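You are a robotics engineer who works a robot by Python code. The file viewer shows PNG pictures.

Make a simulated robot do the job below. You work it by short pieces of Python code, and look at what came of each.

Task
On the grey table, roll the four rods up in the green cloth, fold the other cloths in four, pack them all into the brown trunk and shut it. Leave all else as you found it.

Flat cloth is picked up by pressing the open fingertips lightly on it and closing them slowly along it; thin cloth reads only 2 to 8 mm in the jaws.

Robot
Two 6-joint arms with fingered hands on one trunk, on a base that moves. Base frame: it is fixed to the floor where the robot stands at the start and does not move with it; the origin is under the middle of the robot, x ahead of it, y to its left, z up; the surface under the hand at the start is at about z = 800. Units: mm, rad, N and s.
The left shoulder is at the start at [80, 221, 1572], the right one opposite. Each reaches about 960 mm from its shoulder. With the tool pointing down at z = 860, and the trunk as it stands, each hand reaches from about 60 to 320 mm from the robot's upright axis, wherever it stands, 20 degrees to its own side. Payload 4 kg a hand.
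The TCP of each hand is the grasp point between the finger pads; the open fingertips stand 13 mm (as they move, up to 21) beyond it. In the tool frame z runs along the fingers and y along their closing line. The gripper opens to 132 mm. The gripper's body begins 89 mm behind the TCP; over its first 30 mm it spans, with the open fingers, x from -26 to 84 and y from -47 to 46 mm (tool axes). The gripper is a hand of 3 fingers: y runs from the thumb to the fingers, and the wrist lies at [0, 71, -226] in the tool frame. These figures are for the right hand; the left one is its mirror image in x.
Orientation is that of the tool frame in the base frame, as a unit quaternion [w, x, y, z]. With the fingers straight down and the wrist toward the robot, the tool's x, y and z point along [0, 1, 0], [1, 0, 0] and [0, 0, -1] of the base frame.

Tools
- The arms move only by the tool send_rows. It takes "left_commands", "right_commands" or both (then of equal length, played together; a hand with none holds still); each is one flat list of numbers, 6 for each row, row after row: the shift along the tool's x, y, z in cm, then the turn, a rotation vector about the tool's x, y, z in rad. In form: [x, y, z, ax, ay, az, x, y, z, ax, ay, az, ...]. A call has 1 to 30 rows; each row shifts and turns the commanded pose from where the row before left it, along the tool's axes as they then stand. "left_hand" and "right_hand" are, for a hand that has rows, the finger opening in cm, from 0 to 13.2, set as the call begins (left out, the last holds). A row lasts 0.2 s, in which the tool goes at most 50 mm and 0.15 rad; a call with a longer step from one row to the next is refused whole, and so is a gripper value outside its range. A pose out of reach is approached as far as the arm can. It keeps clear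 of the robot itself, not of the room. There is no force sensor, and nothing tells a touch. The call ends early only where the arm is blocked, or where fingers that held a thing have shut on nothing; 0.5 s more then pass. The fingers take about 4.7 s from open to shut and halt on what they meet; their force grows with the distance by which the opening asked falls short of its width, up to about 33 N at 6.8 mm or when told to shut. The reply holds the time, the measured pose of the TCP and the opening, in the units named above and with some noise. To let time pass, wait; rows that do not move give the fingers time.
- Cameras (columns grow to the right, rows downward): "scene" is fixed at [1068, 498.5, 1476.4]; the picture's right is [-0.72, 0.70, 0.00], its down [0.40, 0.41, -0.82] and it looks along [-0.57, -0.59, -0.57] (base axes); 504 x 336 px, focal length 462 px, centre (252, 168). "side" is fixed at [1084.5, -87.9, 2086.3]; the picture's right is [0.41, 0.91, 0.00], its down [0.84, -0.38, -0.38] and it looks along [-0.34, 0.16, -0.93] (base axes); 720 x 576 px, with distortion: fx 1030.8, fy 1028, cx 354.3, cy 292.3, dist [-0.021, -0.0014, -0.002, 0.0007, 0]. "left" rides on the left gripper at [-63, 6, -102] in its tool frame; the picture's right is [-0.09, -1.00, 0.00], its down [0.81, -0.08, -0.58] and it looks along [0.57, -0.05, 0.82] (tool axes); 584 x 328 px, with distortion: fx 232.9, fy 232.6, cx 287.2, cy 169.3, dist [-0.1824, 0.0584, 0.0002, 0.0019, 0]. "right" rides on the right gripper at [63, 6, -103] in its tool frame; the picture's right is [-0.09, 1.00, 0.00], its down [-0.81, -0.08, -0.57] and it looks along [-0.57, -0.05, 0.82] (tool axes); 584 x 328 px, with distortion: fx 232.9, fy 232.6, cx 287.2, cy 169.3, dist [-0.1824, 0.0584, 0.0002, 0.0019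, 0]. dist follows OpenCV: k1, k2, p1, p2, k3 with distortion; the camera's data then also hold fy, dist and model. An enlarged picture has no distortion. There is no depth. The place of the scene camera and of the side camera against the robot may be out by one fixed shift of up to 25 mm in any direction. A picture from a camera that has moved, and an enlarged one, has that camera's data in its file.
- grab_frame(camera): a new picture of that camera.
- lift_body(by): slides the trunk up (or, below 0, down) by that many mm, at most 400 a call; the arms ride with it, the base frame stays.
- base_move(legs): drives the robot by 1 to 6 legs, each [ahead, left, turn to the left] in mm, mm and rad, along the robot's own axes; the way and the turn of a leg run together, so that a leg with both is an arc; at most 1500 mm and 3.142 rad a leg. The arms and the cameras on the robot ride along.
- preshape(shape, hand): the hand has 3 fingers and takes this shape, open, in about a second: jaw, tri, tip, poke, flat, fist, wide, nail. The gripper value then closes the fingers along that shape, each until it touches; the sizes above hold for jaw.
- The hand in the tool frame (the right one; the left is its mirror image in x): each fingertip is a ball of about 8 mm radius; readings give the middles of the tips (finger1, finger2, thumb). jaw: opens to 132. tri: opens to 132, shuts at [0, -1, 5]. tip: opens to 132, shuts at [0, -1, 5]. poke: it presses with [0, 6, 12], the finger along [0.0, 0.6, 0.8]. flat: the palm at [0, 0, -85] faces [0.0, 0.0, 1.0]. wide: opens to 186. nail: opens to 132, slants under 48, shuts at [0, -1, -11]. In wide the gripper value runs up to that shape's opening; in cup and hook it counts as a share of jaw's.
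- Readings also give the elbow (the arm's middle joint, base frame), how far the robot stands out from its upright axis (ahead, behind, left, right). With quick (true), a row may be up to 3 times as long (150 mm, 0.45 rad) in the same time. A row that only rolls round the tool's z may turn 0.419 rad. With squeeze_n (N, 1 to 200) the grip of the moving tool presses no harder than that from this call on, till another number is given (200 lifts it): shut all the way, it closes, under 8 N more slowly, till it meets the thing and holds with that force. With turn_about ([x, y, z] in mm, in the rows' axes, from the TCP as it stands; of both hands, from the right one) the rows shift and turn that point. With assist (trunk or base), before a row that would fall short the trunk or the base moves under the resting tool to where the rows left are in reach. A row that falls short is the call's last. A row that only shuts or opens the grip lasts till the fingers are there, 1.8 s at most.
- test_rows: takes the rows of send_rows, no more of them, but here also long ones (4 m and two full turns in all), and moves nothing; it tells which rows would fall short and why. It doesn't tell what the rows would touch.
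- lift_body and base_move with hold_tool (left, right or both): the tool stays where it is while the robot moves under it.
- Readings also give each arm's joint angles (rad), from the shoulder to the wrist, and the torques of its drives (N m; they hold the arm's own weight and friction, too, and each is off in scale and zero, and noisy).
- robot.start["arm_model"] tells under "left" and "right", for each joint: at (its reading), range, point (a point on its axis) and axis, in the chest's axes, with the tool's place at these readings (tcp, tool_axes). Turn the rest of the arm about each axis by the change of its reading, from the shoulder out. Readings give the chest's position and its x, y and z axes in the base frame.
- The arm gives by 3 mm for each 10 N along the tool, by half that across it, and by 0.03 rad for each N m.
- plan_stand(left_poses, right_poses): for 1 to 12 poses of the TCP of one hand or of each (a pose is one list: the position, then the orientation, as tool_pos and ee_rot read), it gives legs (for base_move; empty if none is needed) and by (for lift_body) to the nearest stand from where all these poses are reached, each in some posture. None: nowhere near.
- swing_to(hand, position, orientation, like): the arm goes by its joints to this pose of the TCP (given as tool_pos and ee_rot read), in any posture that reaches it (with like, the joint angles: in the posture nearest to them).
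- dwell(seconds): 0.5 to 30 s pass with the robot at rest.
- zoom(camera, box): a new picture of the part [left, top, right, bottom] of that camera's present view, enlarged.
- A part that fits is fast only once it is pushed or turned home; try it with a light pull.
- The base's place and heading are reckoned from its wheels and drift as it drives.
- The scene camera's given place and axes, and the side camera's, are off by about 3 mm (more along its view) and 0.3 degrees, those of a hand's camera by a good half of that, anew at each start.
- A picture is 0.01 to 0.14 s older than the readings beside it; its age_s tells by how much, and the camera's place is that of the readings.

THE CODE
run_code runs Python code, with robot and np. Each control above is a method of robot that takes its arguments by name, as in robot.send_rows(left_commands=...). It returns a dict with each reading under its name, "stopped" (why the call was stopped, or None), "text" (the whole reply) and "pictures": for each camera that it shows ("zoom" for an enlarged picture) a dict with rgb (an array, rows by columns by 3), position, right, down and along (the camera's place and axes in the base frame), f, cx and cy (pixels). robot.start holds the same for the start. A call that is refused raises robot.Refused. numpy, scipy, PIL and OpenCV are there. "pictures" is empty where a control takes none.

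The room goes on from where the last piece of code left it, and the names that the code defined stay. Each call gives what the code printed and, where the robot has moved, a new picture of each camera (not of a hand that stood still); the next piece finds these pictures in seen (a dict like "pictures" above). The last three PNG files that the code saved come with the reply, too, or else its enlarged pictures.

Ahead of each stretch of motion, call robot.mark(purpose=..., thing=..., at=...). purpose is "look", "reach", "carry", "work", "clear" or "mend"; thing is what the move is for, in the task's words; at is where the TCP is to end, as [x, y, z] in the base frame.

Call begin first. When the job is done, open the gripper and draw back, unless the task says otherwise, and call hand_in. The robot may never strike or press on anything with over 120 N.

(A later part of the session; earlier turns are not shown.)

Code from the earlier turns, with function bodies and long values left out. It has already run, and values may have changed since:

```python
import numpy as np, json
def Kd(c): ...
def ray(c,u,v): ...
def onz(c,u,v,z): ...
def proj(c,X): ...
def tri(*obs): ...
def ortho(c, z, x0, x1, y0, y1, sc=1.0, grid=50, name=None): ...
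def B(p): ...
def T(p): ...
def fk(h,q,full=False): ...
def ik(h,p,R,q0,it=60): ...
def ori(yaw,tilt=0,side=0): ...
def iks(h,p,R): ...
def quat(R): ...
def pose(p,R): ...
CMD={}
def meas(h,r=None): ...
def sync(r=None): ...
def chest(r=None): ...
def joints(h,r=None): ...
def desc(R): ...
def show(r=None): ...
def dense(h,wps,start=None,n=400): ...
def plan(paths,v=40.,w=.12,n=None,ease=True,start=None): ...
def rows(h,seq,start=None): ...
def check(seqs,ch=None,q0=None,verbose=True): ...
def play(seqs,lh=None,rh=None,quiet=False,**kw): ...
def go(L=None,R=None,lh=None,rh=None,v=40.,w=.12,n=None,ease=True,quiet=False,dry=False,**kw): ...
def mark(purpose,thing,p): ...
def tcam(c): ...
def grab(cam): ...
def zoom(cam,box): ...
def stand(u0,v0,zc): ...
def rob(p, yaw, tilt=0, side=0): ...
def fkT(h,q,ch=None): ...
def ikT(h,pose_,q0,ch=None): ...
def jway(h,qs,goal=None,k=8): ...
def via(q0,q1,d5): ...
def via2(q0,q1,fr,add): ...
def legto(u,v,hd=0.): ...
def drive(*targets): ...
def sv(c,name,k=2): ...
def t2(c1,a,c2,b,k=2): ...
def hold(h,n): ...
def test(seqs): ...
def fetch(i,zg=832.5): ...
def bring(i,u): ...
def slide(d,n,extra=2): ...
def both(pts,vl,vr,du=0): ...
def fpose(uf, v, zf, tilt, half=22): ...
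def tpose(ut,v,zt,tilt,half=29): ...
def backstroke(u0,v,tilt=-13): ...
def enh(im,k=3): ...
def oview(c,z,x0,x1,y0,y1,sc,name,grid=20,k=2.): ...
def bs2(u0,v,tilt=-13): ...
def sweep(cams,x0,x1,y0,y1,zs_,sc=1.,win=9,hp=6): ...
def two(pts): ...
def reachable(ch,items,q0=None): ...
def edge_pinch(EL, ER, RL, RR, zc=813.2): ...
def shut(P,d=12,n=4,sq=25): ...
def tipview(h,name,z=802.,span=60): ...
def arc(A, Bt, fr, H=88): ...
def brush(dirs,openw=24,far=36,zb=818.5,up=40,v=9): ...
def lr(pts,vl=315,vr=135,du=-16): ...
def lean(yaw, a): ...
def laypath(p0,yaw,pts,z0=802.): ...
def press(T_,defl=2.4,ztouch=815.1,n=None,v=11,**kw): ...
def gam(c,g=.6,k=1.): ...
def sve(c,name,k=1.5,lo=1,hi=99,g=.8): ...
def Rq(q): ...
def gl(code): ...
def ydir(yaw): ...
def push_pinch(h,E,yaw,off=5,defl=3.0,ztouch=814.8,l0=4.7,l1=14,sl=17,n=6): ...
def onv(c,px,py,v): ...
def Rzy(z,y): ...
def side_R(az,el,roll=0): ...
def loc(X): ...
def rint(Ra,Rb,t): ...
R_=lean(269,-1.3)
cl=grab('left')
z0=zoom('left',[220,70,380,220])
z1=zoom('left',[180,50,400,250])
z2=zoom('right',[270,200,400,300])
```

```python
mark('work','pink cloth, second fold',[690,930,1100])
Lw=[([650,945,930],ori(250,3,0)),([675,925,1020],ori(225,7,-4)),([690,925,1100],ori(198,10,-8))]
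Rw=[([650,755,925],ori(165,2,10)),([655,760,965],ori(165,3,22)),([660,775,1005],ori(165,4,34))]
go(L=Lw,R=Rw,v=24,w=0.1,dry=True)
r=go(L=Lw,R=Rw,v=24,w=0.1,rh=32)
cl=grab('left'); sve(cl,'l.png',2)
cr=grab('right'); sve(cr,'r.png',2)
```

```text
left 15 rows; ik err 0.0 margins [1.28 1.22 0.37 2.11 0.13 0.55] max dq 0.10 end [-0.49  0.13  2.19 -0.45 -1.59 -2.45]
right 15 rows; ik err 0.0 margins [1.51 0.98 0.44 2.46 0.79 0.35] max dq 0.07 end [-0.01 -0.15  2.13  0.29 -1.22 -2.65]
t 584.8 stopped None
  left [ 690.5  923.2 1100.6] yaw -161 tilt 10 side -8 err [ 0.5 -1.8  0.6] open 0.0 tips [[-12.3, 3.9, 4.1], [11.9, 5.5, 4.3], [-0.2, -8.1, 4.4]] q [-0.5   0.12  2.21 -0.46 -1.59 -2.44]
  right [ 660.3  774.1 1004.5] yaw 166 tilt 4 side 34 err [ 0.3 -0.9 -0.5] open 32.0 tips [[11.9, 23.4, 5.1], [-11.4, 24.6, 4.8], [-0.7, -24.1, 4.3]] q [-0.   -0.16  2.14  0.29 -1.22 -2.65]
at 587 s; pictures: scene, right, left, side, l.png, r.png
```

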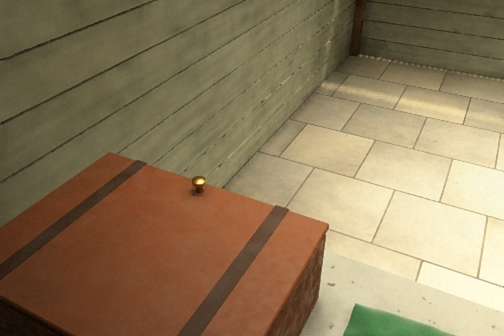

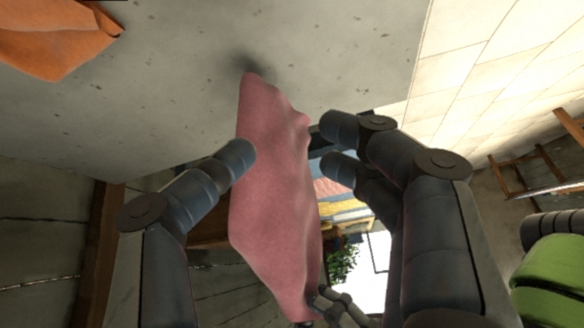

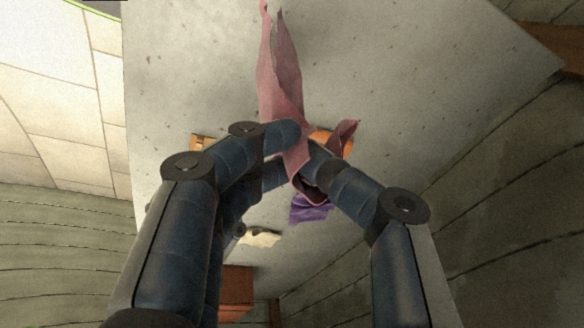

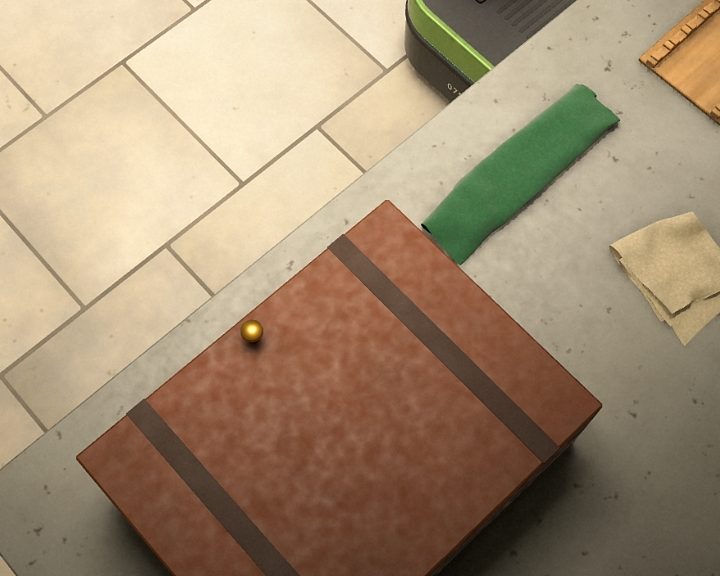

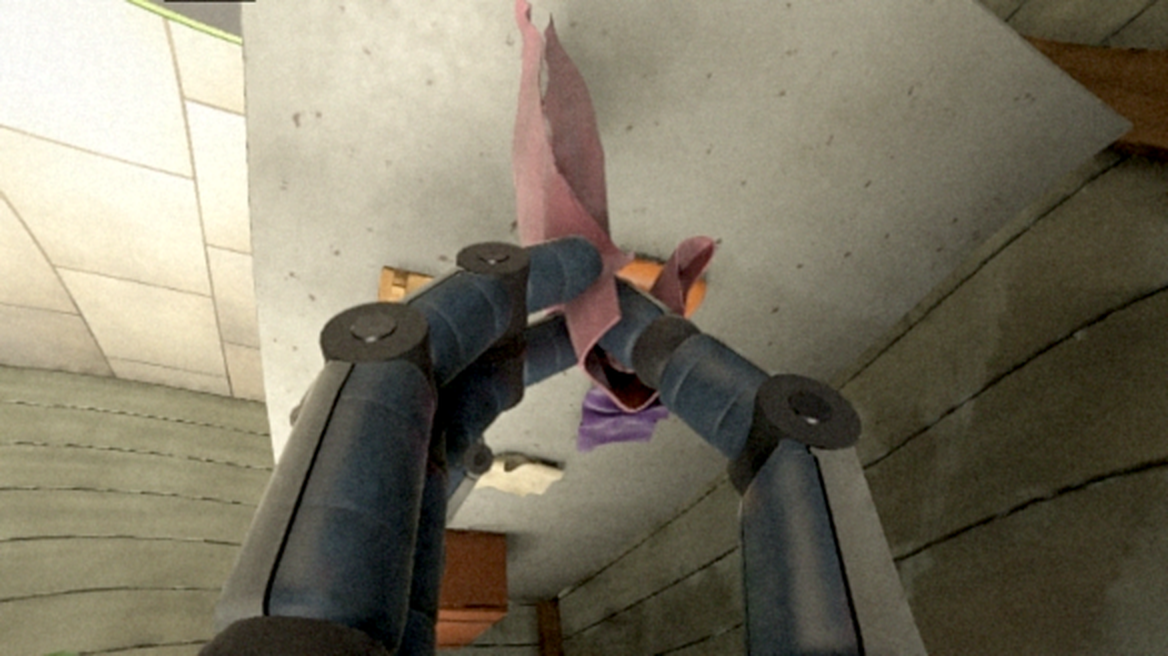

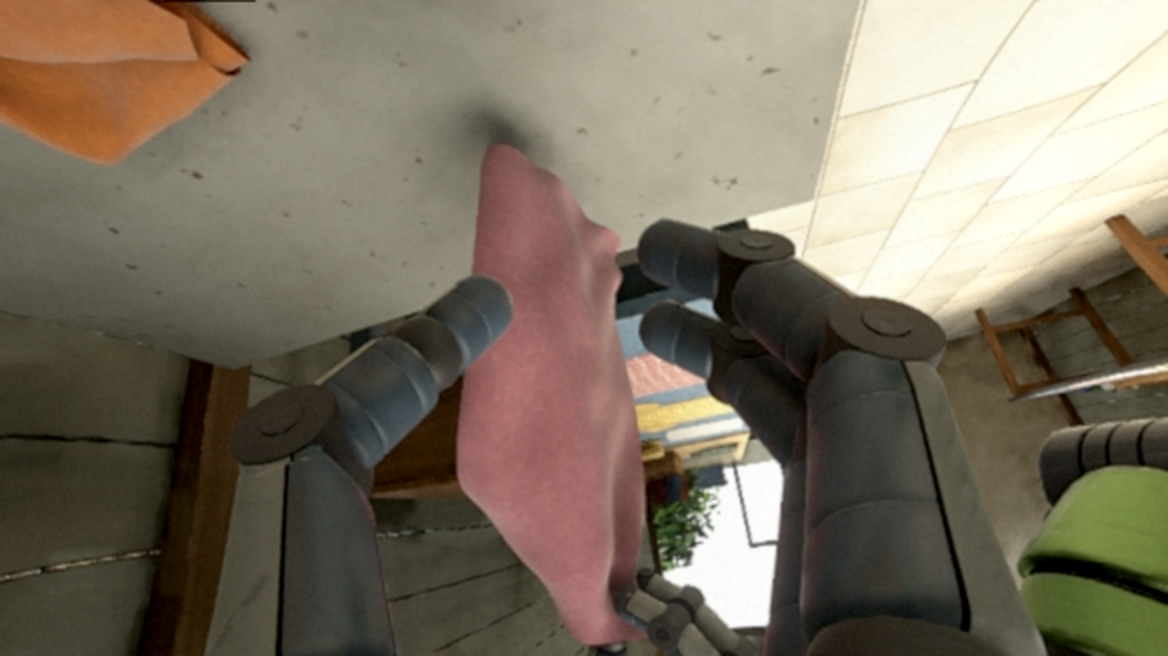

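```python
z1=zoom('left',[280,100,380,215]); sve(z1,'l.png',1.6)
z2=zoom('right',[200,180,340,328]); sve(z2,'r.png',1.6)
print(tri((cl,712/2,243/2),(cr,462/2,480/2)))
print('F',tri((cr,492/2,145/2),(cl,600/2,240/2)))
import io,contextlib
def quiet_dry(**k):
    s=io.StringIO()
    with contextlib.redirect_stdout(s): go(dry=True,**k)
    return s.getvalue().strip()
for v_ in (925,850,800):
  for yaw in (165,150,135):
    for t,s in ((10,-8),(25,0),(25,15),(40,0)):
        print(v_,yaw,t,s,quiet_dry(L=[([680,v_,1110],ori(yaw,t,s))],w=0.08))
```

```text
(array([ 775.9,  915.4, 1022.7]), [4.8, 4.8])
F (array([740.3, 832.4, 887.1]), [37.7, 37.7])
925 165 10 -8 left 10 rows; ik err 0.0 margins [1.38 1.22 0.29 2.43 0.43 0.02] max dq 0.07 end [-0.4   0.07  2.28 -0.05 -1.45 -2.98]
925 165 25 0 left 11 rows; ik err 0.0 margins [1.3  1.09 0.24 2.41 0.43 0.05] max dq 0.06 end [-0.56 -0.06  2.32 -0.36 -1.19 -2.95]
925 165 25 15 left 12 rows; ik err 0.5 margins [1.17 1.17 0.34 2.23 0.43 0.  ] max dq 0.06 end [-0.7   0.02  2.23 -0.63 -1.32 -3.  ]
925 165 40 0 left 13 rows; ik err 0.0 margins [1.23 0.93 0.25 2.23 0.44 0.24] max dq 0.07 end [-0.64 -0.22  2.32 -0.63 -0.85 -2.76]
925 150 10 -8 left 13 rows; ik err 53.4 margins [1.38 1.22 0.29 2.43 0.43 0.  ] max dq 0.07 end [-0.35  0.08  2.27  0.17 -1.45 -3.  ]
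925 150 25 0 left 14 rows; ik err 59.8 margins [1.35 1.1  0.23 2.42 0.43 0.  ] max dq 0.07 end [-0.5  -0.05  2.34 -0.12 -1.2  -3.  ]
925 150 25 15 left 15 rows; ik err 65.1 margins [1.22 1.18 0.31 2.4  0.43 0.  ] max dq 0.06 end [-0.65  0.03  2.26 -0.41 -1.33 -3.  ]
925 150 40 0 left 15 rows; ik err 42.1 margins [1.28 0.93 0.22 2.38 0.44 0.  ] max dq 0.06 end [-0.58 -0.22  2.34 -0.32 -0.82 -3.  ]
925 135 10 -8 left 16 rows; ik err 107.9 margins [1.38 1.22 0.3  2.43 0.43 0.  ] max dq 0.08 end [-0.3   0.12  2.25  0.37 -1.51 -3.  ]
925 135 25 0 left 17 rows; ik err 126.0 margins [1.37 1.14 0.23 2.42 0.43 0.  ] max dq 0.07 end [-0.45 -0.01  2.34  0.1  -1.29 -3.  ]
925 135 25 15 left 18 rows; ik err 127.3 margins [1.26 1.22 0.3  2.42 0.43 0.  ] max dq 0.07 end [-0.6   0.07  2.26 -0.21 -1.42 -3.  ]
925 135 40 0 left 18 rows; ik err 134.3 margins [1.31 0.97 0.19 2.41 0.44 0.  ] max dq 0.07 end [-0.52 -0.18  2.38 -0.03 -0.93 -3.  ]
850 165 10 -8 left 10 rows; ik err 0.0 margins [1.28 1.28 0.37 2.42 0.43 0.16] max dq 0.05 end [-0.59  0.16  2.17 -0.2  -1.44 -2.85]
850 165 25 0 left 11 rows; ik err 0.0 margins [1.12 1.21 0.36 2.33 0.43 0.19] max dq 0.04 end [-0.75  0.06  2.19 -0.53 -1.24 -2.81]
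850 165 25 15 left 12 rows; ik err 0.0 margins [1.02 1.28 0.37 2.12 0.43 0.11] max dq 0.04 end [-0.85  0.14  2.07 -0.75 -1.37 -2.89]
850 165 40 0 left 13 rows; ik err 0.0 margins [1.04 1.07 0.35 2.04 0.44 0.38] max dq 0.06 end [-0.83 -0.08  2.19 -0.82 -0.97 -2.62]
850 150 10 -8 left 13 rows; ik err 23.2 margins [1.33 1.27 0.36 2.42 0.43 0.  ] max dq 0.06 end [-0.54  0.15  2.18  0.01 -1.41 -3.  ]
850 150 25 0 left 14 rows; ik err 24.9 margins [1.17 1.2  0.35 2.41 0.43 0.  ] max dq 0.06 end [-0.7   0.05  2.22 -0.31 -1.21 -3.  ]
850 150 25 15 left 15 rows; ik err 37.2 margins [1.06 1.28 0.37 2.32 0.43 0.  ] max dq 0.06 end [-0.81  0.14  2.11 -0.54 -1.36 -3.  ]
850 150 40 0 left 15 rows; ik err 0.0 margins [1.09 1.05 0.34 2.28 0.44 0.01] max dq 0.06 end [-0.78 -0.1   2.22 -0.56 -0.89 -2.99]
850 135 10 -8 left 16 rows; ik err 80.7 margins [1.37 1.26 0.36 2.43 0.43 0.  ] max dq 0.07 end [-0.49  0.17  2.17  0.22 -1.44 -3.  ]
850 135 25 0 left 17 rows; ik err 92.4 margins [1.22 1.21 0.34 2.42 0.43 0.  ] max dq 0.07 end [-0.64  0.07  2.23 -0.08 -1.26 -3.  ]
850 135 25 15 left 18 rows; ik err 98.8 margins [1.1  1.28 0.37 2.41 0.43 0.  ] max dq 0.06 end [-0.77  0.17  2.12 -0.34 -1.41 -3.  ]
850 135 40 0 left 18 rows; ik err 86.0 margins [1.14 1.07 0.31 2.38 0.43 0.  ] max dq 0.06 end [-0.73 -0.08  2.25 -0.28 -0.93 -3.  ]
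800 165 10 -8 left 10 rows; ik err 0.0 margins [1.17 1.28 0.37 2.42 0.43 0.24] max dq 0.04 end [-0.7   0.22  2.08 -0.28 -1.43 -2.76]
800 165 25 0 left 11 rows; ik err 0.0 margins [1.03 1.28 0.37 2.25 0.43 0.27] max dq 0.04 end [-0.84  0.14  2.09 -0.61 -1.26 -2.73]
800 165 25 15 left 12 rows; ik err 0.0 margins [0.94 1.28 0.38 2.06 0.43 0.18] max dq 0.05 end [-0.93  0.24  1.95 -0.81 -1.39 -2.82]
800 165 40 0 left 13 rows; ik err 0.0 margins [0.94 1.17 0.37 1.96 0.44 0.45] max dq 0.05 end [-0.92  0.02  2.08 -0.91 -1.02 -2.55]
800 150 10 -8 left 13 rows; ik err 5.2 margins [1.22 1.28 0.37 2.42 0.43 0.  ] max dq 0.06 end [-0.65  0.21  2.09 -0.08 -1.39 -3.  ]
800 150 25 0 left 14 rows; ik err 5.7 margins [1.07 1.27 0.37 2.39 0.43 0.  ] max dq 0.06 end [-0.8   0.13  2.11 -0.4  -1.22 -3.  ]
800 150 25 15 left 15 rows; ik err 20.8 margins [0.98 1.28 0.38 2.25 0.43 0.  ] max dq 0.05 end [-0.89  0.22  1.99 -0.61 -1.36 -3.  ]
800 150 40 0 left 15 rows; ik err 0.0 margins [0.98 1.15 0.37 2.19 0.44 0.11] max dq 0.05 end [-0.88 -0.    2.12 -0.68 -0.94 -2.9 ]
800 135 10 -8 left 16 rows; ik err 63.9 margins [1.26 1.28 0.37 2.42 0.43 0.  ] max dq 0.06 end [-0.6   0.22  2.09  0.13 -1.4  -3.  ]
800 135 25 0 left 17 rows; ik err 72.9 margins [1.12 1.27 0.37 2.41 0.43 0.  ] max dq 0.06 end [-0.75  0.14  2.13 -0.18 -1.24 -3.  ]
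800 135 25 15 left 18 rows; ik err 81.9 margins [1.01 1.28 0.38 2.39 0.43 0.  ] max dq 0.06 end [-0.85  0.24  2.01 -0.41 -1.4  -3.  ]
800 135 40 0 left 18 rows; ik err 61.5 margins [1.03 1.15 0.37 2.34 0.43 0.  ] max dq 0.05 end [-0.84  0.    2.15 -0.41 -0.94 -3.  ]
at 591 s; pictures: l.png, r.png
```

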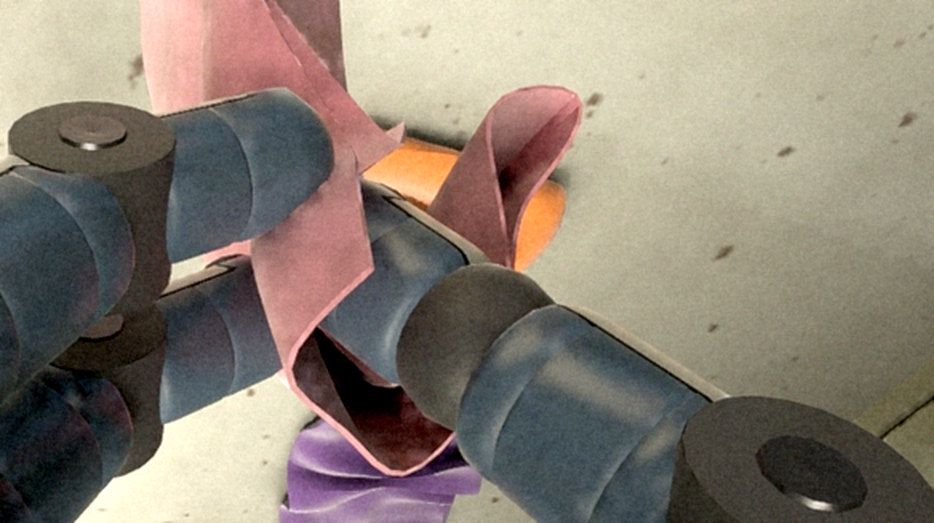

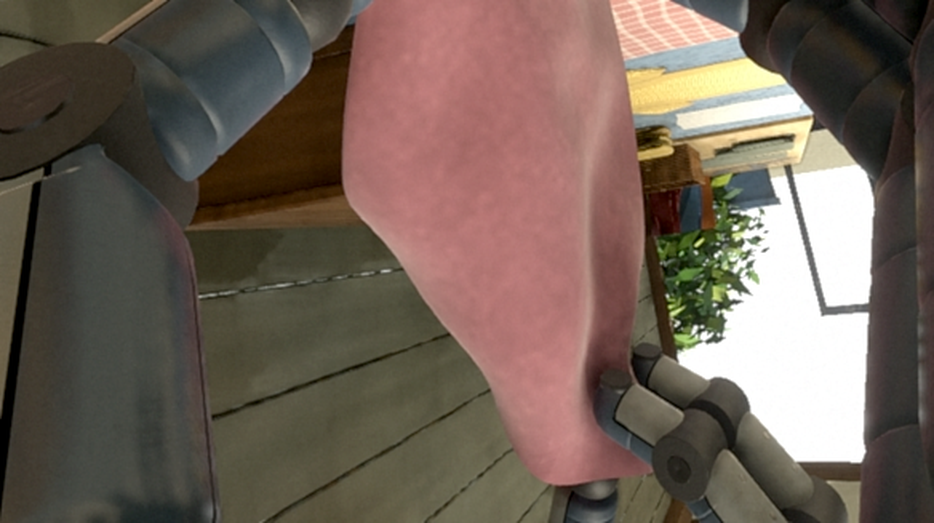

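```python
Lw=[([700,905,1100],ori(170,48,-5))]
print(Lw[0][1].round(2))
go(L=Lw,w=0.08,dry=True)
mark('work','pink cloth, second fold',[700,905,1100])
r=go(L=Lw,w=0.08)
cl=grab('left'); sve(cl,'l.png',2)
cr=grab('right'); sve(cr,'r.png',2)
```

```text
[[-0.15 -0.65  0.74]
 [-0.99  0.14 -0.08]
 [-0.05 -0.74 -0.67]]
left 13 rows; ik err 0.0 margins [1.2  0.92 0.31 1.94 0.44 0.52] max dq 0.09 end [-0.67 -0.23  2.21 -0.93 -0.66 -2.37]
t 595.1 stopped None
  left [ 700.   903.  1100.5] yaw 168 tilt 48 side -4 err [-0.  -2.   0.5] open 0.0 tips [[-11.8, 3.2, 5.8], [11.9, 5.5, 4.3], [-0.2, -8.1, 4.4]] q [-0.68 -0.24  2.21 -0.94 -0.67 -2.36]
  right [ 660.3  774.3 1004.4] yaw 166 tilt 4 side 34 err [ 0.3 -0.7 -0.6] open 32.0 tips [[11.9, 23.4, 5.1], [-11.4, 24.6, 4.8], [-0.7, -24.1, 4.3]] q [-0.   -0.16  2.14  0.29 -1.22 -2.65]
at 597 s; pictures: scene, left, side, l.png, r.png
```

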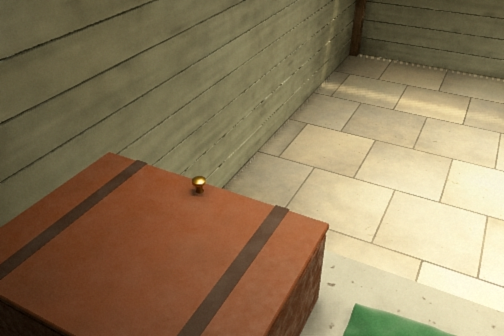

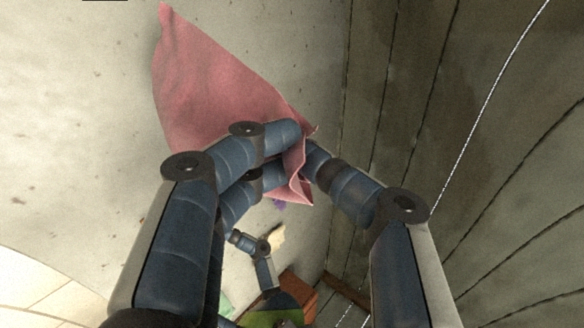

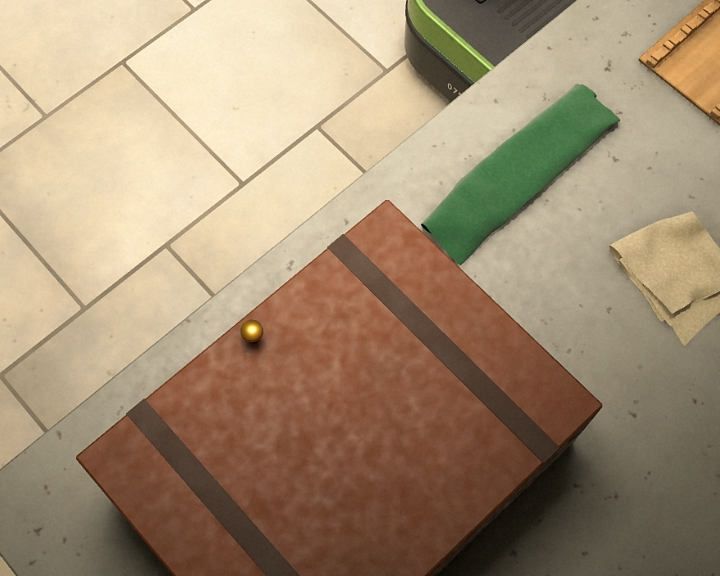

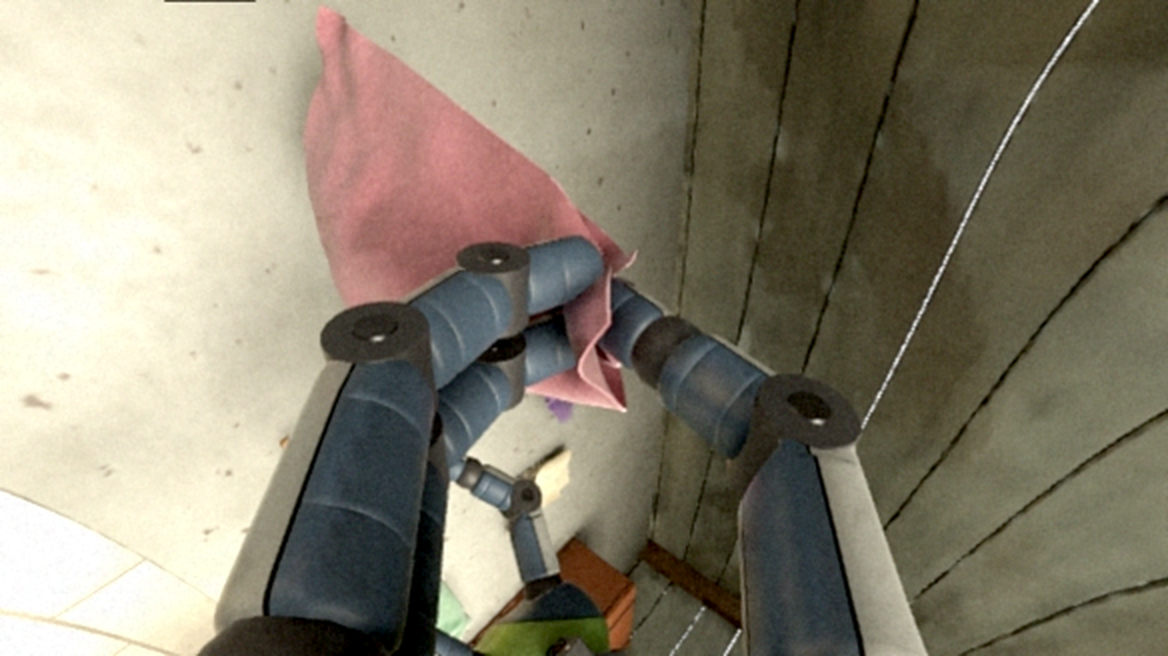

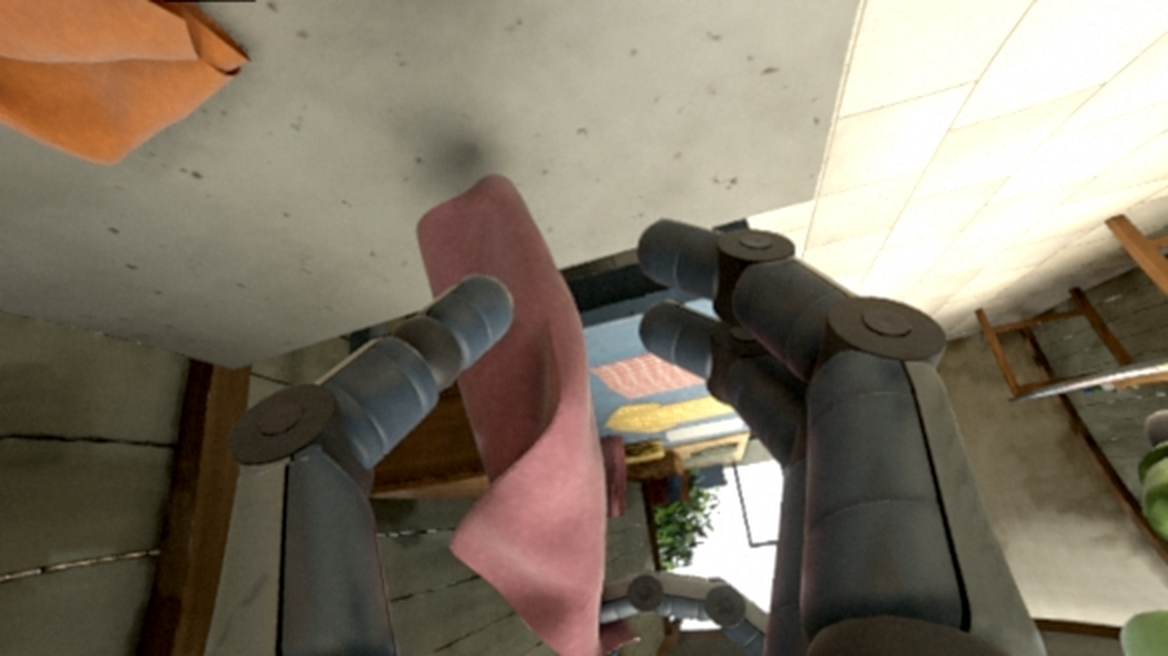

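```python
z1=zoom('left',[245,140,335,220]); sve(z1,'l.png',1.8)
z2=zoom('right',[190,170,340,328]); sve(z2,'r.png',1.8)
print(tri((cl,625/2,410/2),(cr,452/2,548/2)))
print(tri((cl,328/2,10/2),(cr,420/2,220/2)),tri((cl,305/2,140/2),(cr,495/2,178/2)))
```

```text
(array([ 737.3,  822.2, 1073.9]), [14.3, 14.3])
(array([823.5, 972.9, 772.1]), [24.0, 24.0]) (array([736.6, 904.9, 823.5]), [1.3, 1.3])
at 599 s; pictures: l.png, r.png
```

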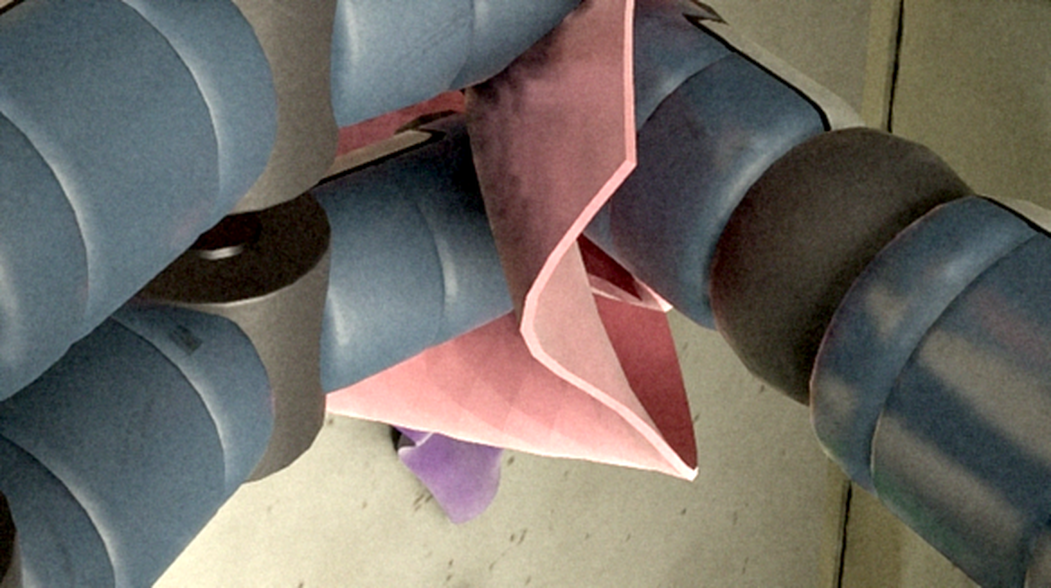

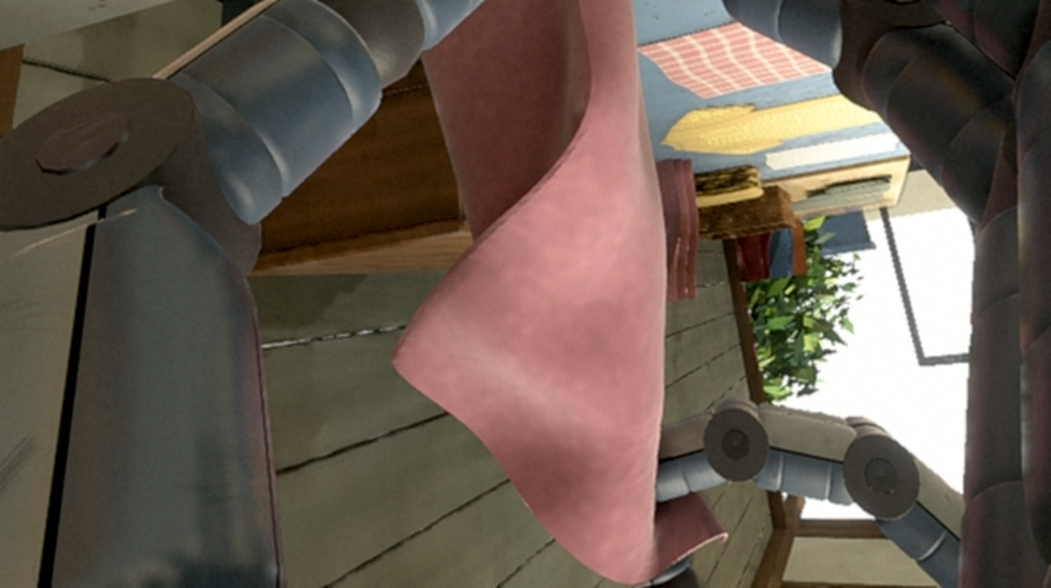

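```python
k=1.8
print('E',tri((z1,672/k,305/k),(z2,393/k,362/k)))
print('bend',tri((z1,695/k,472/k),(z2,620/k,582/k)))
print('C corner',tri((z1,632/k,162/k),(z2,725/k,538/k)))
for p in [(393,362),(470,255),(560,160),(590,90),(470,425),(540,520),(620,582)]:
    print(p,[onv(z2,p[0]/k,p[1]/k,v).round(0) for v in (850,865,880)])
print(z2['position'])
```

```text
E (array([ 746.8,  838. , 1069.5]), [9.5, 9.5])
bend (array([ 704.5,  871.3, 1114.7]), [0.2, 0.2])
C corner (array([ 688.7,  915.5, 1119.7]), [0.7, 0.7])
(393, 362) [array([ 750.,  850., 1061.]), array([ 759.,  865., 1062.]), array([ 769.,  880., 1063.])]
(470, 255) [array([ 727.,  850., 1039.]), array([ 735.,  865., 1038.]), array([ 742.,  880., 1037.])]
(560, 160) [array([ 700.,  850., 1020.]), array([ 706.,  865., 1017.]), array([ 712.,  880., 1015.])]
(590, 90) [array([ 690.,  850., 1004.]), array([ 695.,  865., 1000.]), array([700., 880., 996.])]
(470, 425) [array([ 729.,  850., 1077.]), array([ 737.,  865., 1079.]), array([ 746.,  880., 1081.])]
(540, 520) [array([ 714.,  850., 1097.]), array([ 721.,  865., 1100.]), array([ 727.,  880., 1104.])]
(620, 582) [array([ 697.,  850., 1109.]), array([ 702.,  865., 1113.]), array([ 708.,  880., 1117.])]
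[ 631.76860611  667.7550212  1054.7       ]
at 599 s; pictures: none, as the robot has not moved
```

```python
for yaw in (175,185,195):
    for t,s in ((10,30),(25,20),(25,35),(35,20)):
        R_=ori(yaw,t,s)
        print(yaw,t,s,desc(R_),quiet_dry(R=[(np.array([714,870,1060])-70*R_[:,2],R_),([714,870,1060],R_),([712,825,1060],R_)],w=0.08))
```

```text
175 10 30 yaw 173 tilt 10 side 30 right 9 rows; ik err 0.0 margins [1.58 1.03 0.3  2.58 0.61 0.34] max dq 0.13 end [-0.17 -0.02  2.13  0.19 -1.18 -2.66]
175 25 20 yaw 170 tilt 24 side 19 right 12 rows; ik err 0.0 margins [1.41 1.01 0.18 2.54 0.7  0.37] max dq 0.12 end [-0.33 -0.14  2.2  -0.18 -0.92 -2.55]
175 25 35 yaw 168 tilt 23 side 34 right 11 rows; ik err 0.0 margins [1.56 0.96 0.2  2.57 0.75 0.34] max dq 0.12 end [-0.17 -0.19  2.17  0.2  -0.77 -2.66]
175 35 20 yaw 167 tilt 34 side 19 right 14 rows; ik err 0.0 margins [1.35 0.91 0.15 2.31 0.77 0.37] max dq 0.13 end [-0.37 -0.24  2.2  -0.38 -0.68 -2.39]
185 10 30 yaw -178 tilt 10 side 30 right 10 rows; ik err 0.0 margins [1.61 1.02 0.29 2.53 0.62 0.13] max dq 0.11 end [-0.14 -0.03  2.13  0.33 -1.13 -2.88]
185 25 20 yaw -179 tilt 24 side 19 right 13 rows; ik err 0.0 margins [1.45 1.   0.17 2.58 0.71 0.19] max dq 0.11 end [-0.29 -0.15  2.2  -0.01 -0.85 -2.81]
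185 25 35 yaw 176 tilt 23 side 34 right 12 rows; ik err 0.0 margins [1.59 0.95 0.2  2.45 0.76 0.04] max dq 0.11 end [-0.14 -0.19  2.16  0.41 -0.73 -2.97]
185 35 20 yaw 179 tilt 34 side 19 right 15 rows; ik err 0.0 margins [1.39 0.89 0.15 2.47 0.77 0.3 ] max dq 0.12 end [-0.33 -0.25  2.19 -0.16 -0.59 -2.71]
195 10 30 yaw -169 tilt 10 side 30 right 12 rows; ik err 21.7 margins [1.64 1.02 0.28 2.38 0.63 0.  ] max dq 0.11 end [-0.11 -0.03  2.11  0.49 -1.1  -3.  ]
195 25 20 yaw -169 tilt 24 side 19 right 15 rows; ik err 19.4 margins [1.48 1.   0.17 2.58 0.72 0.  ] max dq 0.11 end [-0.25 -0.16  2.2   0.19 -0.83 -3.  ]
195 25 35 yaw -174 tilt 23 side 34 right 14 rows; ik err 61.1 margins [1.62 0.94 0.21 2.23 0.77 0.  ] max dq 0.11 end [-0.09 -0.19  2.14  0.64 -0.74 -3.  ]
195 35 20 yaw -169 tilt 34 side 19 right 16 rows; ik err 17.4 margins [1.43 0.88 0.15 2.58 0.77 0.  ] max dq 0.14 end [-0.29 -0.25  2.19  0.11 -0.56 -3.  ]
at 599 s; pictures: none, as the robot has not moved
```

```python
def Rz(d):
    a=np.radians(d); return np.array([[np.cos(a),-np.sin(a),0],[np.sin(a),np.cos(a),0],[0,0,1]])
pl,Rl0=CMD['left']
for d in (-15,-25,-35,-45):
    print(d,quiet_dry(L=[([700,895,1100],Rz(d)@Rl0)],w=0.08))
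for y in (160,150):
    print(y,quiet_dry(L=[([700,895,1100],ori(y,48,-5))],w=0.08))
```

```text
-15 left 6 rows; ik err 0.0 margins [1.21 0.88 0.33 1.97 1.37 0.  ] max dq 0.19 end [-0.5  -0.27  2.23 -0.21 -0.44 -3.  ]
-25 left 8 rows; ik err 139.2 margins [1.22 0.88 0.3  1.98 1.37 0.  ] max dq 0.29 end [-0.34 -0.24  2.26  0.5  -0.54 -3.  ]
-35 left 10 rows; ik err 208.1 margins [1.22 0.88 0.3  1.96 1.22 0.  ] max dq 0.31 end [-0.17 -0.16  2.24  0.91 -0.78 -3.  ]
-45 left 12 rows; ik err 238.3 margins [1.22 0.88 0.3  1.73 1.   0.  ] max dq 0.32 end [-0.07 -0.06  2.16  1.13 -1.   -3.  ]
160 left 5 rows; ik err 0.0 margins [1.2  0.92 0.36 1.95 1.35 0.36] max dq 0.09 end [-0.65 -0.23  2.21 -0.75 -0.59 -2.64]
150 left 7 rows; ik err 1.8 margins [1.21 0.91 0.35 1.96 1.36 0.  ] max dq 0.13 end [-0.61 -0.24  2.22 -0.48 -0.54 -3.  ]
at 599 s; pictures: none, as the robot has not moved
```

```python
Rg=ori(184,15,28); print(Rg.round(2))
pre=np.array([722,862,1065.])-75*Rg[:,2]; print(pre)
Rw=[([680,790,1075],rint(CMD['right'][1],Rg,0.6)),(pre,Rg)]
go(R=Rw,dry=True,v=25)
mark('reach','pink cloth, folded corner',[722,850,1062])
r=go(R=Rw,v=25,rh=60)
cr=grab('right'); sve(cr,'r.png',2)
cl=grab('left'); sve(cl,'l.png',2)
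```

```text
[[ 0.13 -0.96  0.25]
 [-0.89  0.    0.46]
 [-0.45 -0.28 -0.85]]
[ 703.35553091  827.19699103 1128.76624765]
right 8 rows; ik err 0.0 margins [1.68 1.01 0.26 2.57 0.76 0.21] max dq 0.04 end [-0.19  0.01  2.3   0.21 -1.25 -2.79]
t 601.0 stopped None
  left [ 700.3  902.9 1100.5] yaw 168 tilt 48 side -5 err [ 0.3 -2.1  0.5] open 0.0 tips [[-11.8, 3.2, 5.8], [11.9, 5.5, 4.3], [-0.2, -8.1, 4.4]] q [-0.68 -0.24  2.22 -0.94 -0.67 -2.36]
  right [ 704.1  826.5 1128.4] yaw -180 tilt 14 side 28 err [ 0.7 -0.7 -0.4] open 59.2 tips [[12.2, 37.1, 4.9], [-12.1, 37.3, 5.3], [-0.9, -39.3, 3.3]] q [-0.19 -0.    2.32  0.21 -1.25 -2.79]
at 603 s; pictures: scene, right, side, r.png, l.png
```

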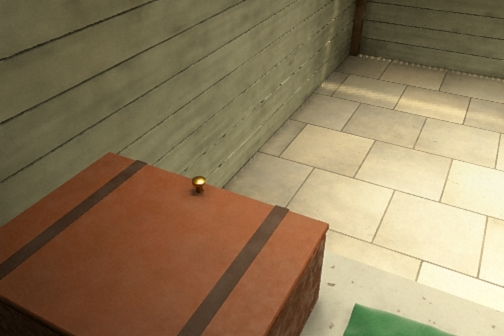

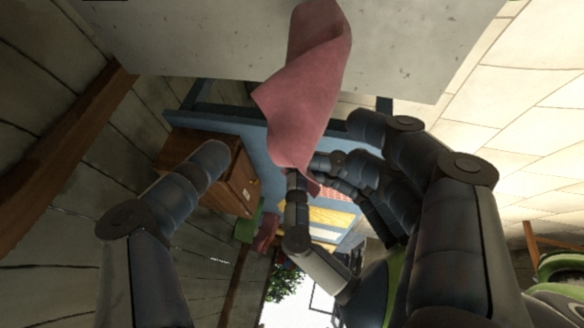

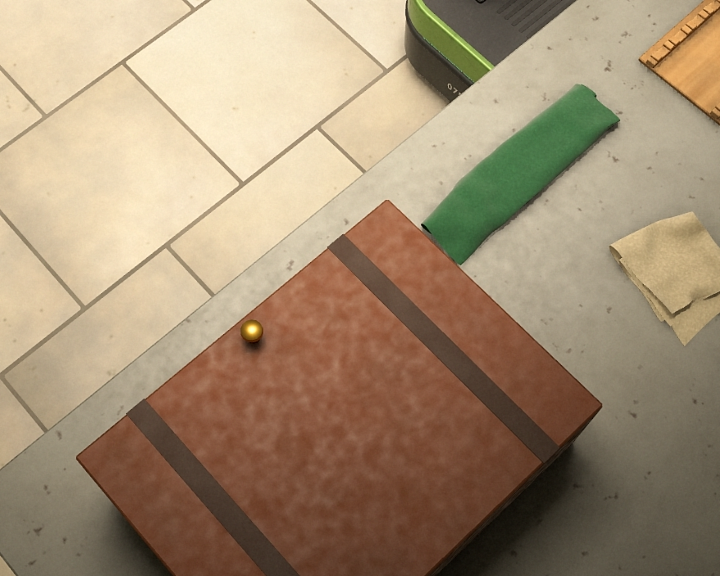

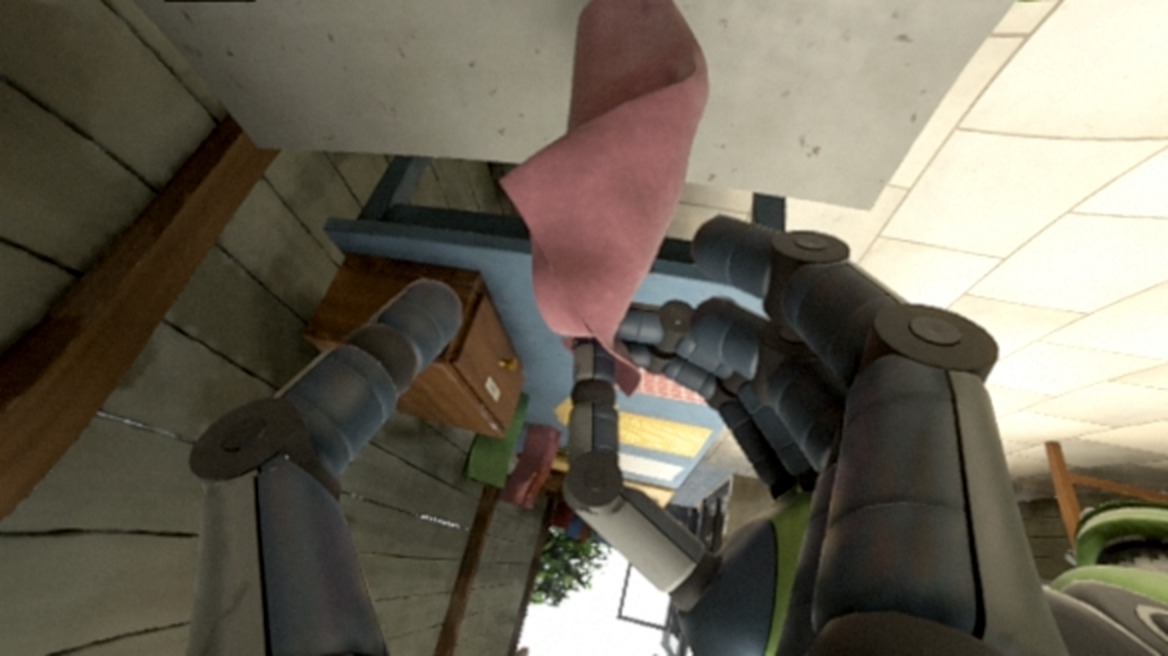

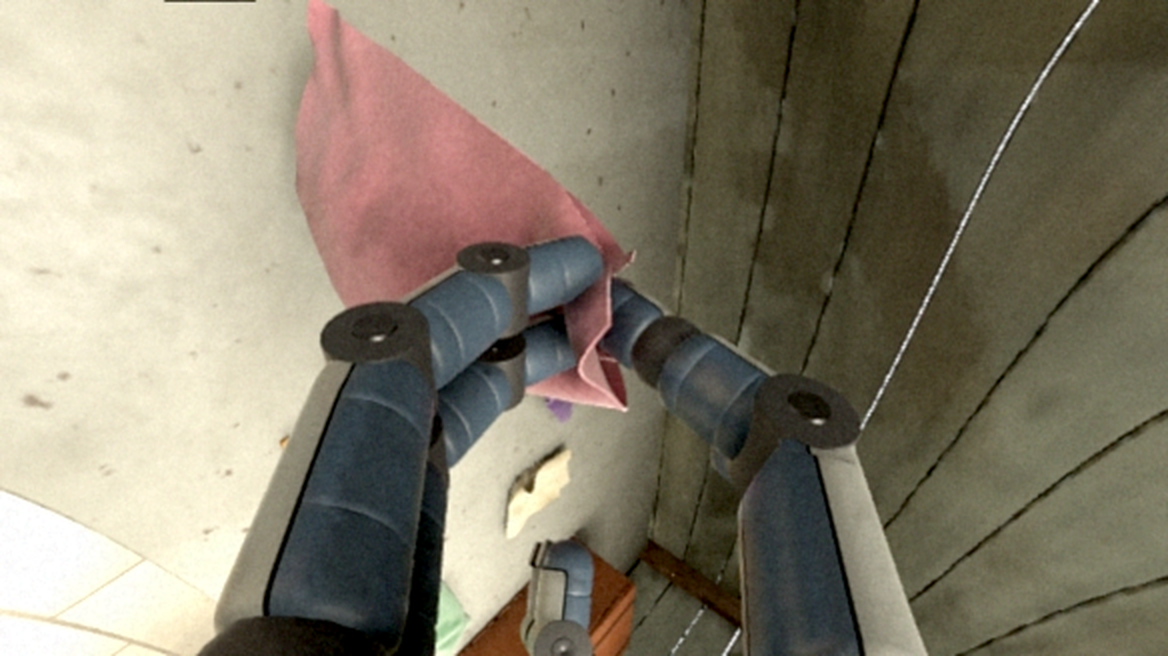

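```python
z3=zoom('right',[235,10,375,200]); sve(z3,'r.png',1.8)
print('E',tri((cr,501/2,182/2),(z2,393/k,362/k)))
def curve_tri(cA,A,kA,cB,Bp,kB):
    Bd=np.array([np.interp(np.linspace(0,len(Bp)-1,150),range(len(Bp)),[q[i] for q in Bp]) for i in (0,1)]).T
    out=[]
    for q in A:
        res=[tri((cA,q[0]/kA,q[1]/kA),(cB,w_[0]/kB,w_[1]/kB)) for w_ in Bd]
        i=int(np.argmin([r_i[1][0] for r_i in res])); print(q,Bd[i].round(0),res[i]); out.append(res[i][0])
    return out
print('hem'); curve_tri(z2,[(430,398),(470,425),(510,480),(540,520),(580,560),(620,582)],k,cr,[(501,182),(520,210),(531,235),(533,280),(542,315),(555,333),(590,337)],2)
print('tube'); curve_tri(z2,[(425,305),(470,255),(520,205),(560,160),(585,110)],k,cr,[(501,182),(530,158),(567,133),(620,105),(680,85),(695,72)],2)
```

```text
E (array([ 751.8,  852.7, 1061.5]), [0.5, 0.5])
hem
(430, 398) [517. 206.] (array([ 742.7,  854.9, 1070.7]), [0.1, 0.1])
(470, 425) [531. 236.] (array([ 736.1,  862.5, 1078.4]), [0.0, 0.0])
(510, 480) [534. 285.] (array([ 732.2,  874.5, 1093.2]), [0.1, 0.1])
(540, 520) [542. 315.] (array([ 726.8,  878.9, 1103.3]), [0.0, 0.0])
(580, 560) [563. 334.] (array([ 715.8,  875.8, 1111.4]), [0.0, 0.0])
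(620, 582) [590. 337.] (array([ 704.1,  869. , 1114.2]), [0.4, 0.4])
tube
(425, 305) [545. 148.] (array([ 735.9,  843.2, 1049.6]), [0.0, 0.0])
(470, 255) [591. 120.] (array([ 719.3,  835.5, 1040.5]), [0.1, 0.1])
(520, 205) [635. 100.] (array([ 703.8,  830.7, 1032.1]), [0.1, 0.1])
(560, 160) [668.  89.] (array([ 692.9,  830. , 1024. ]), [0.1, 0.1])
(585, 110) [689.  77.] (array([ 685.6,  830. , 1014. ]), [0.0, 0.0])
at 606 s; pictures: r.png
```

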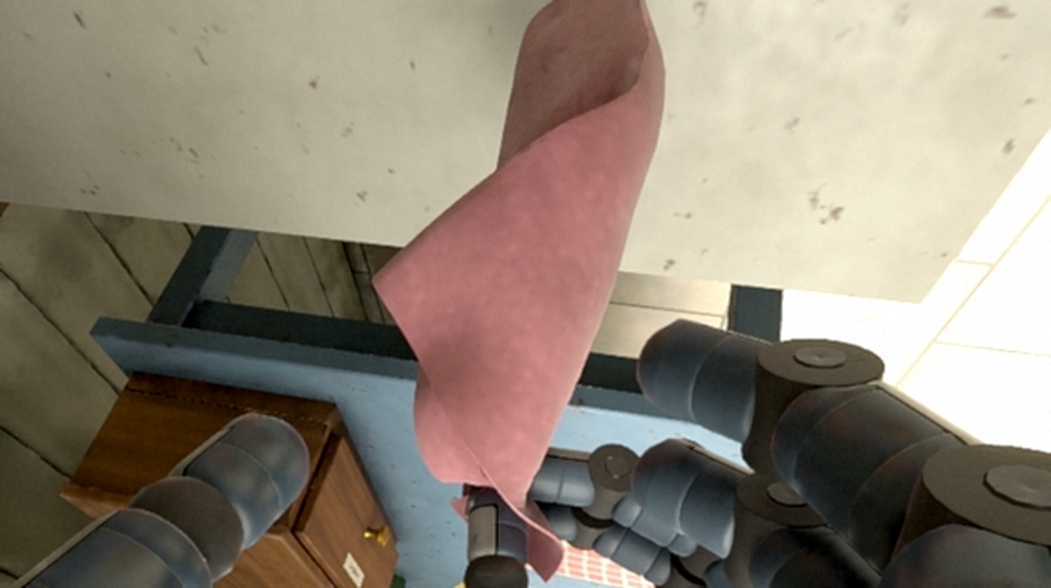

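```python
Lw=[([630,900,1098],ori(183,22,-6)),([565,897,1078],ori(195,8,-5)),([595,910,1045],ori(198,6,-5)),([655,935,1000],ori(198,4,-5)),([720,962,945],ori(196,2,-6)),([775,982,888],ori(192,0,-8)),([795,987,858],ori(190,0,-10))]
Rw=[([705,780,1120],ori(180,14,24)),([715,750,1085],ori(175,10,20)),([730,750,1045],ori(172,8,16)),([745,770,1005],ori(170,6,12)),([760,795,965],ori(170,4,8)),([775,820,930],ori(170,2,4)),([785,835,905],ori(170,0,2))]
go(L=Lw,R=Rw,v=24,w=0.1,dry=True)
```

```text
left 25 rows; ik err 0.0 margins [1.06 0.93 0.17 1.97 0.31 0.34] max dq 0.13 end [-0.2   0.24  1.34 -0.13 -0.9  -2.67]
right 25 rows; ik err 0.0 margins [1.49 1.16 0.25 2.51 0.65 0.17] max dq 0.07 end [-0.37  0.27  1.43 -0.35 -1.11 -2.52]
at 606 s; pictures: none, as the robot has not moved
```

```python
mark('work','pink cloth, lay the strip',[720,962,945])
r=go(L=Lw[:5],R=Rw[:5],v=24,w=0.1,rh=26)
cl=grab('left'); sve(cl,'l.png',2)
cr=grab('right'); sve(cr,'r.png',2)
```

```text
t 611.5 stopped None
  left [720.7 960.7 945.8] yaw -164 tilt 2 side -6 err [ 0.7 -1.3  0.8] open 0.0 tips [[-11.8, 4.7, 4.1], [11.4, 4.9, 6.6], [0.1, -7.1, 3.8]] q [-0.36  0.06  1.82 -0.34 -1.26 -2.46]
  right [760.5 794.6 964.7] yaw 170 tilt 4 side 8 err [ 0.5 -0.4 -0.3] open 26.2 tips [[12.9, 20.8, 4.7], [-11.7, 19.6, 4.6], [-1.0, -22.3, 4.5]] q [-0.27  0.12  1.79 -0.21 -1.19 -2.64]
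at 613 s; pictures: scene, right, left, side, l.png, r.png
```

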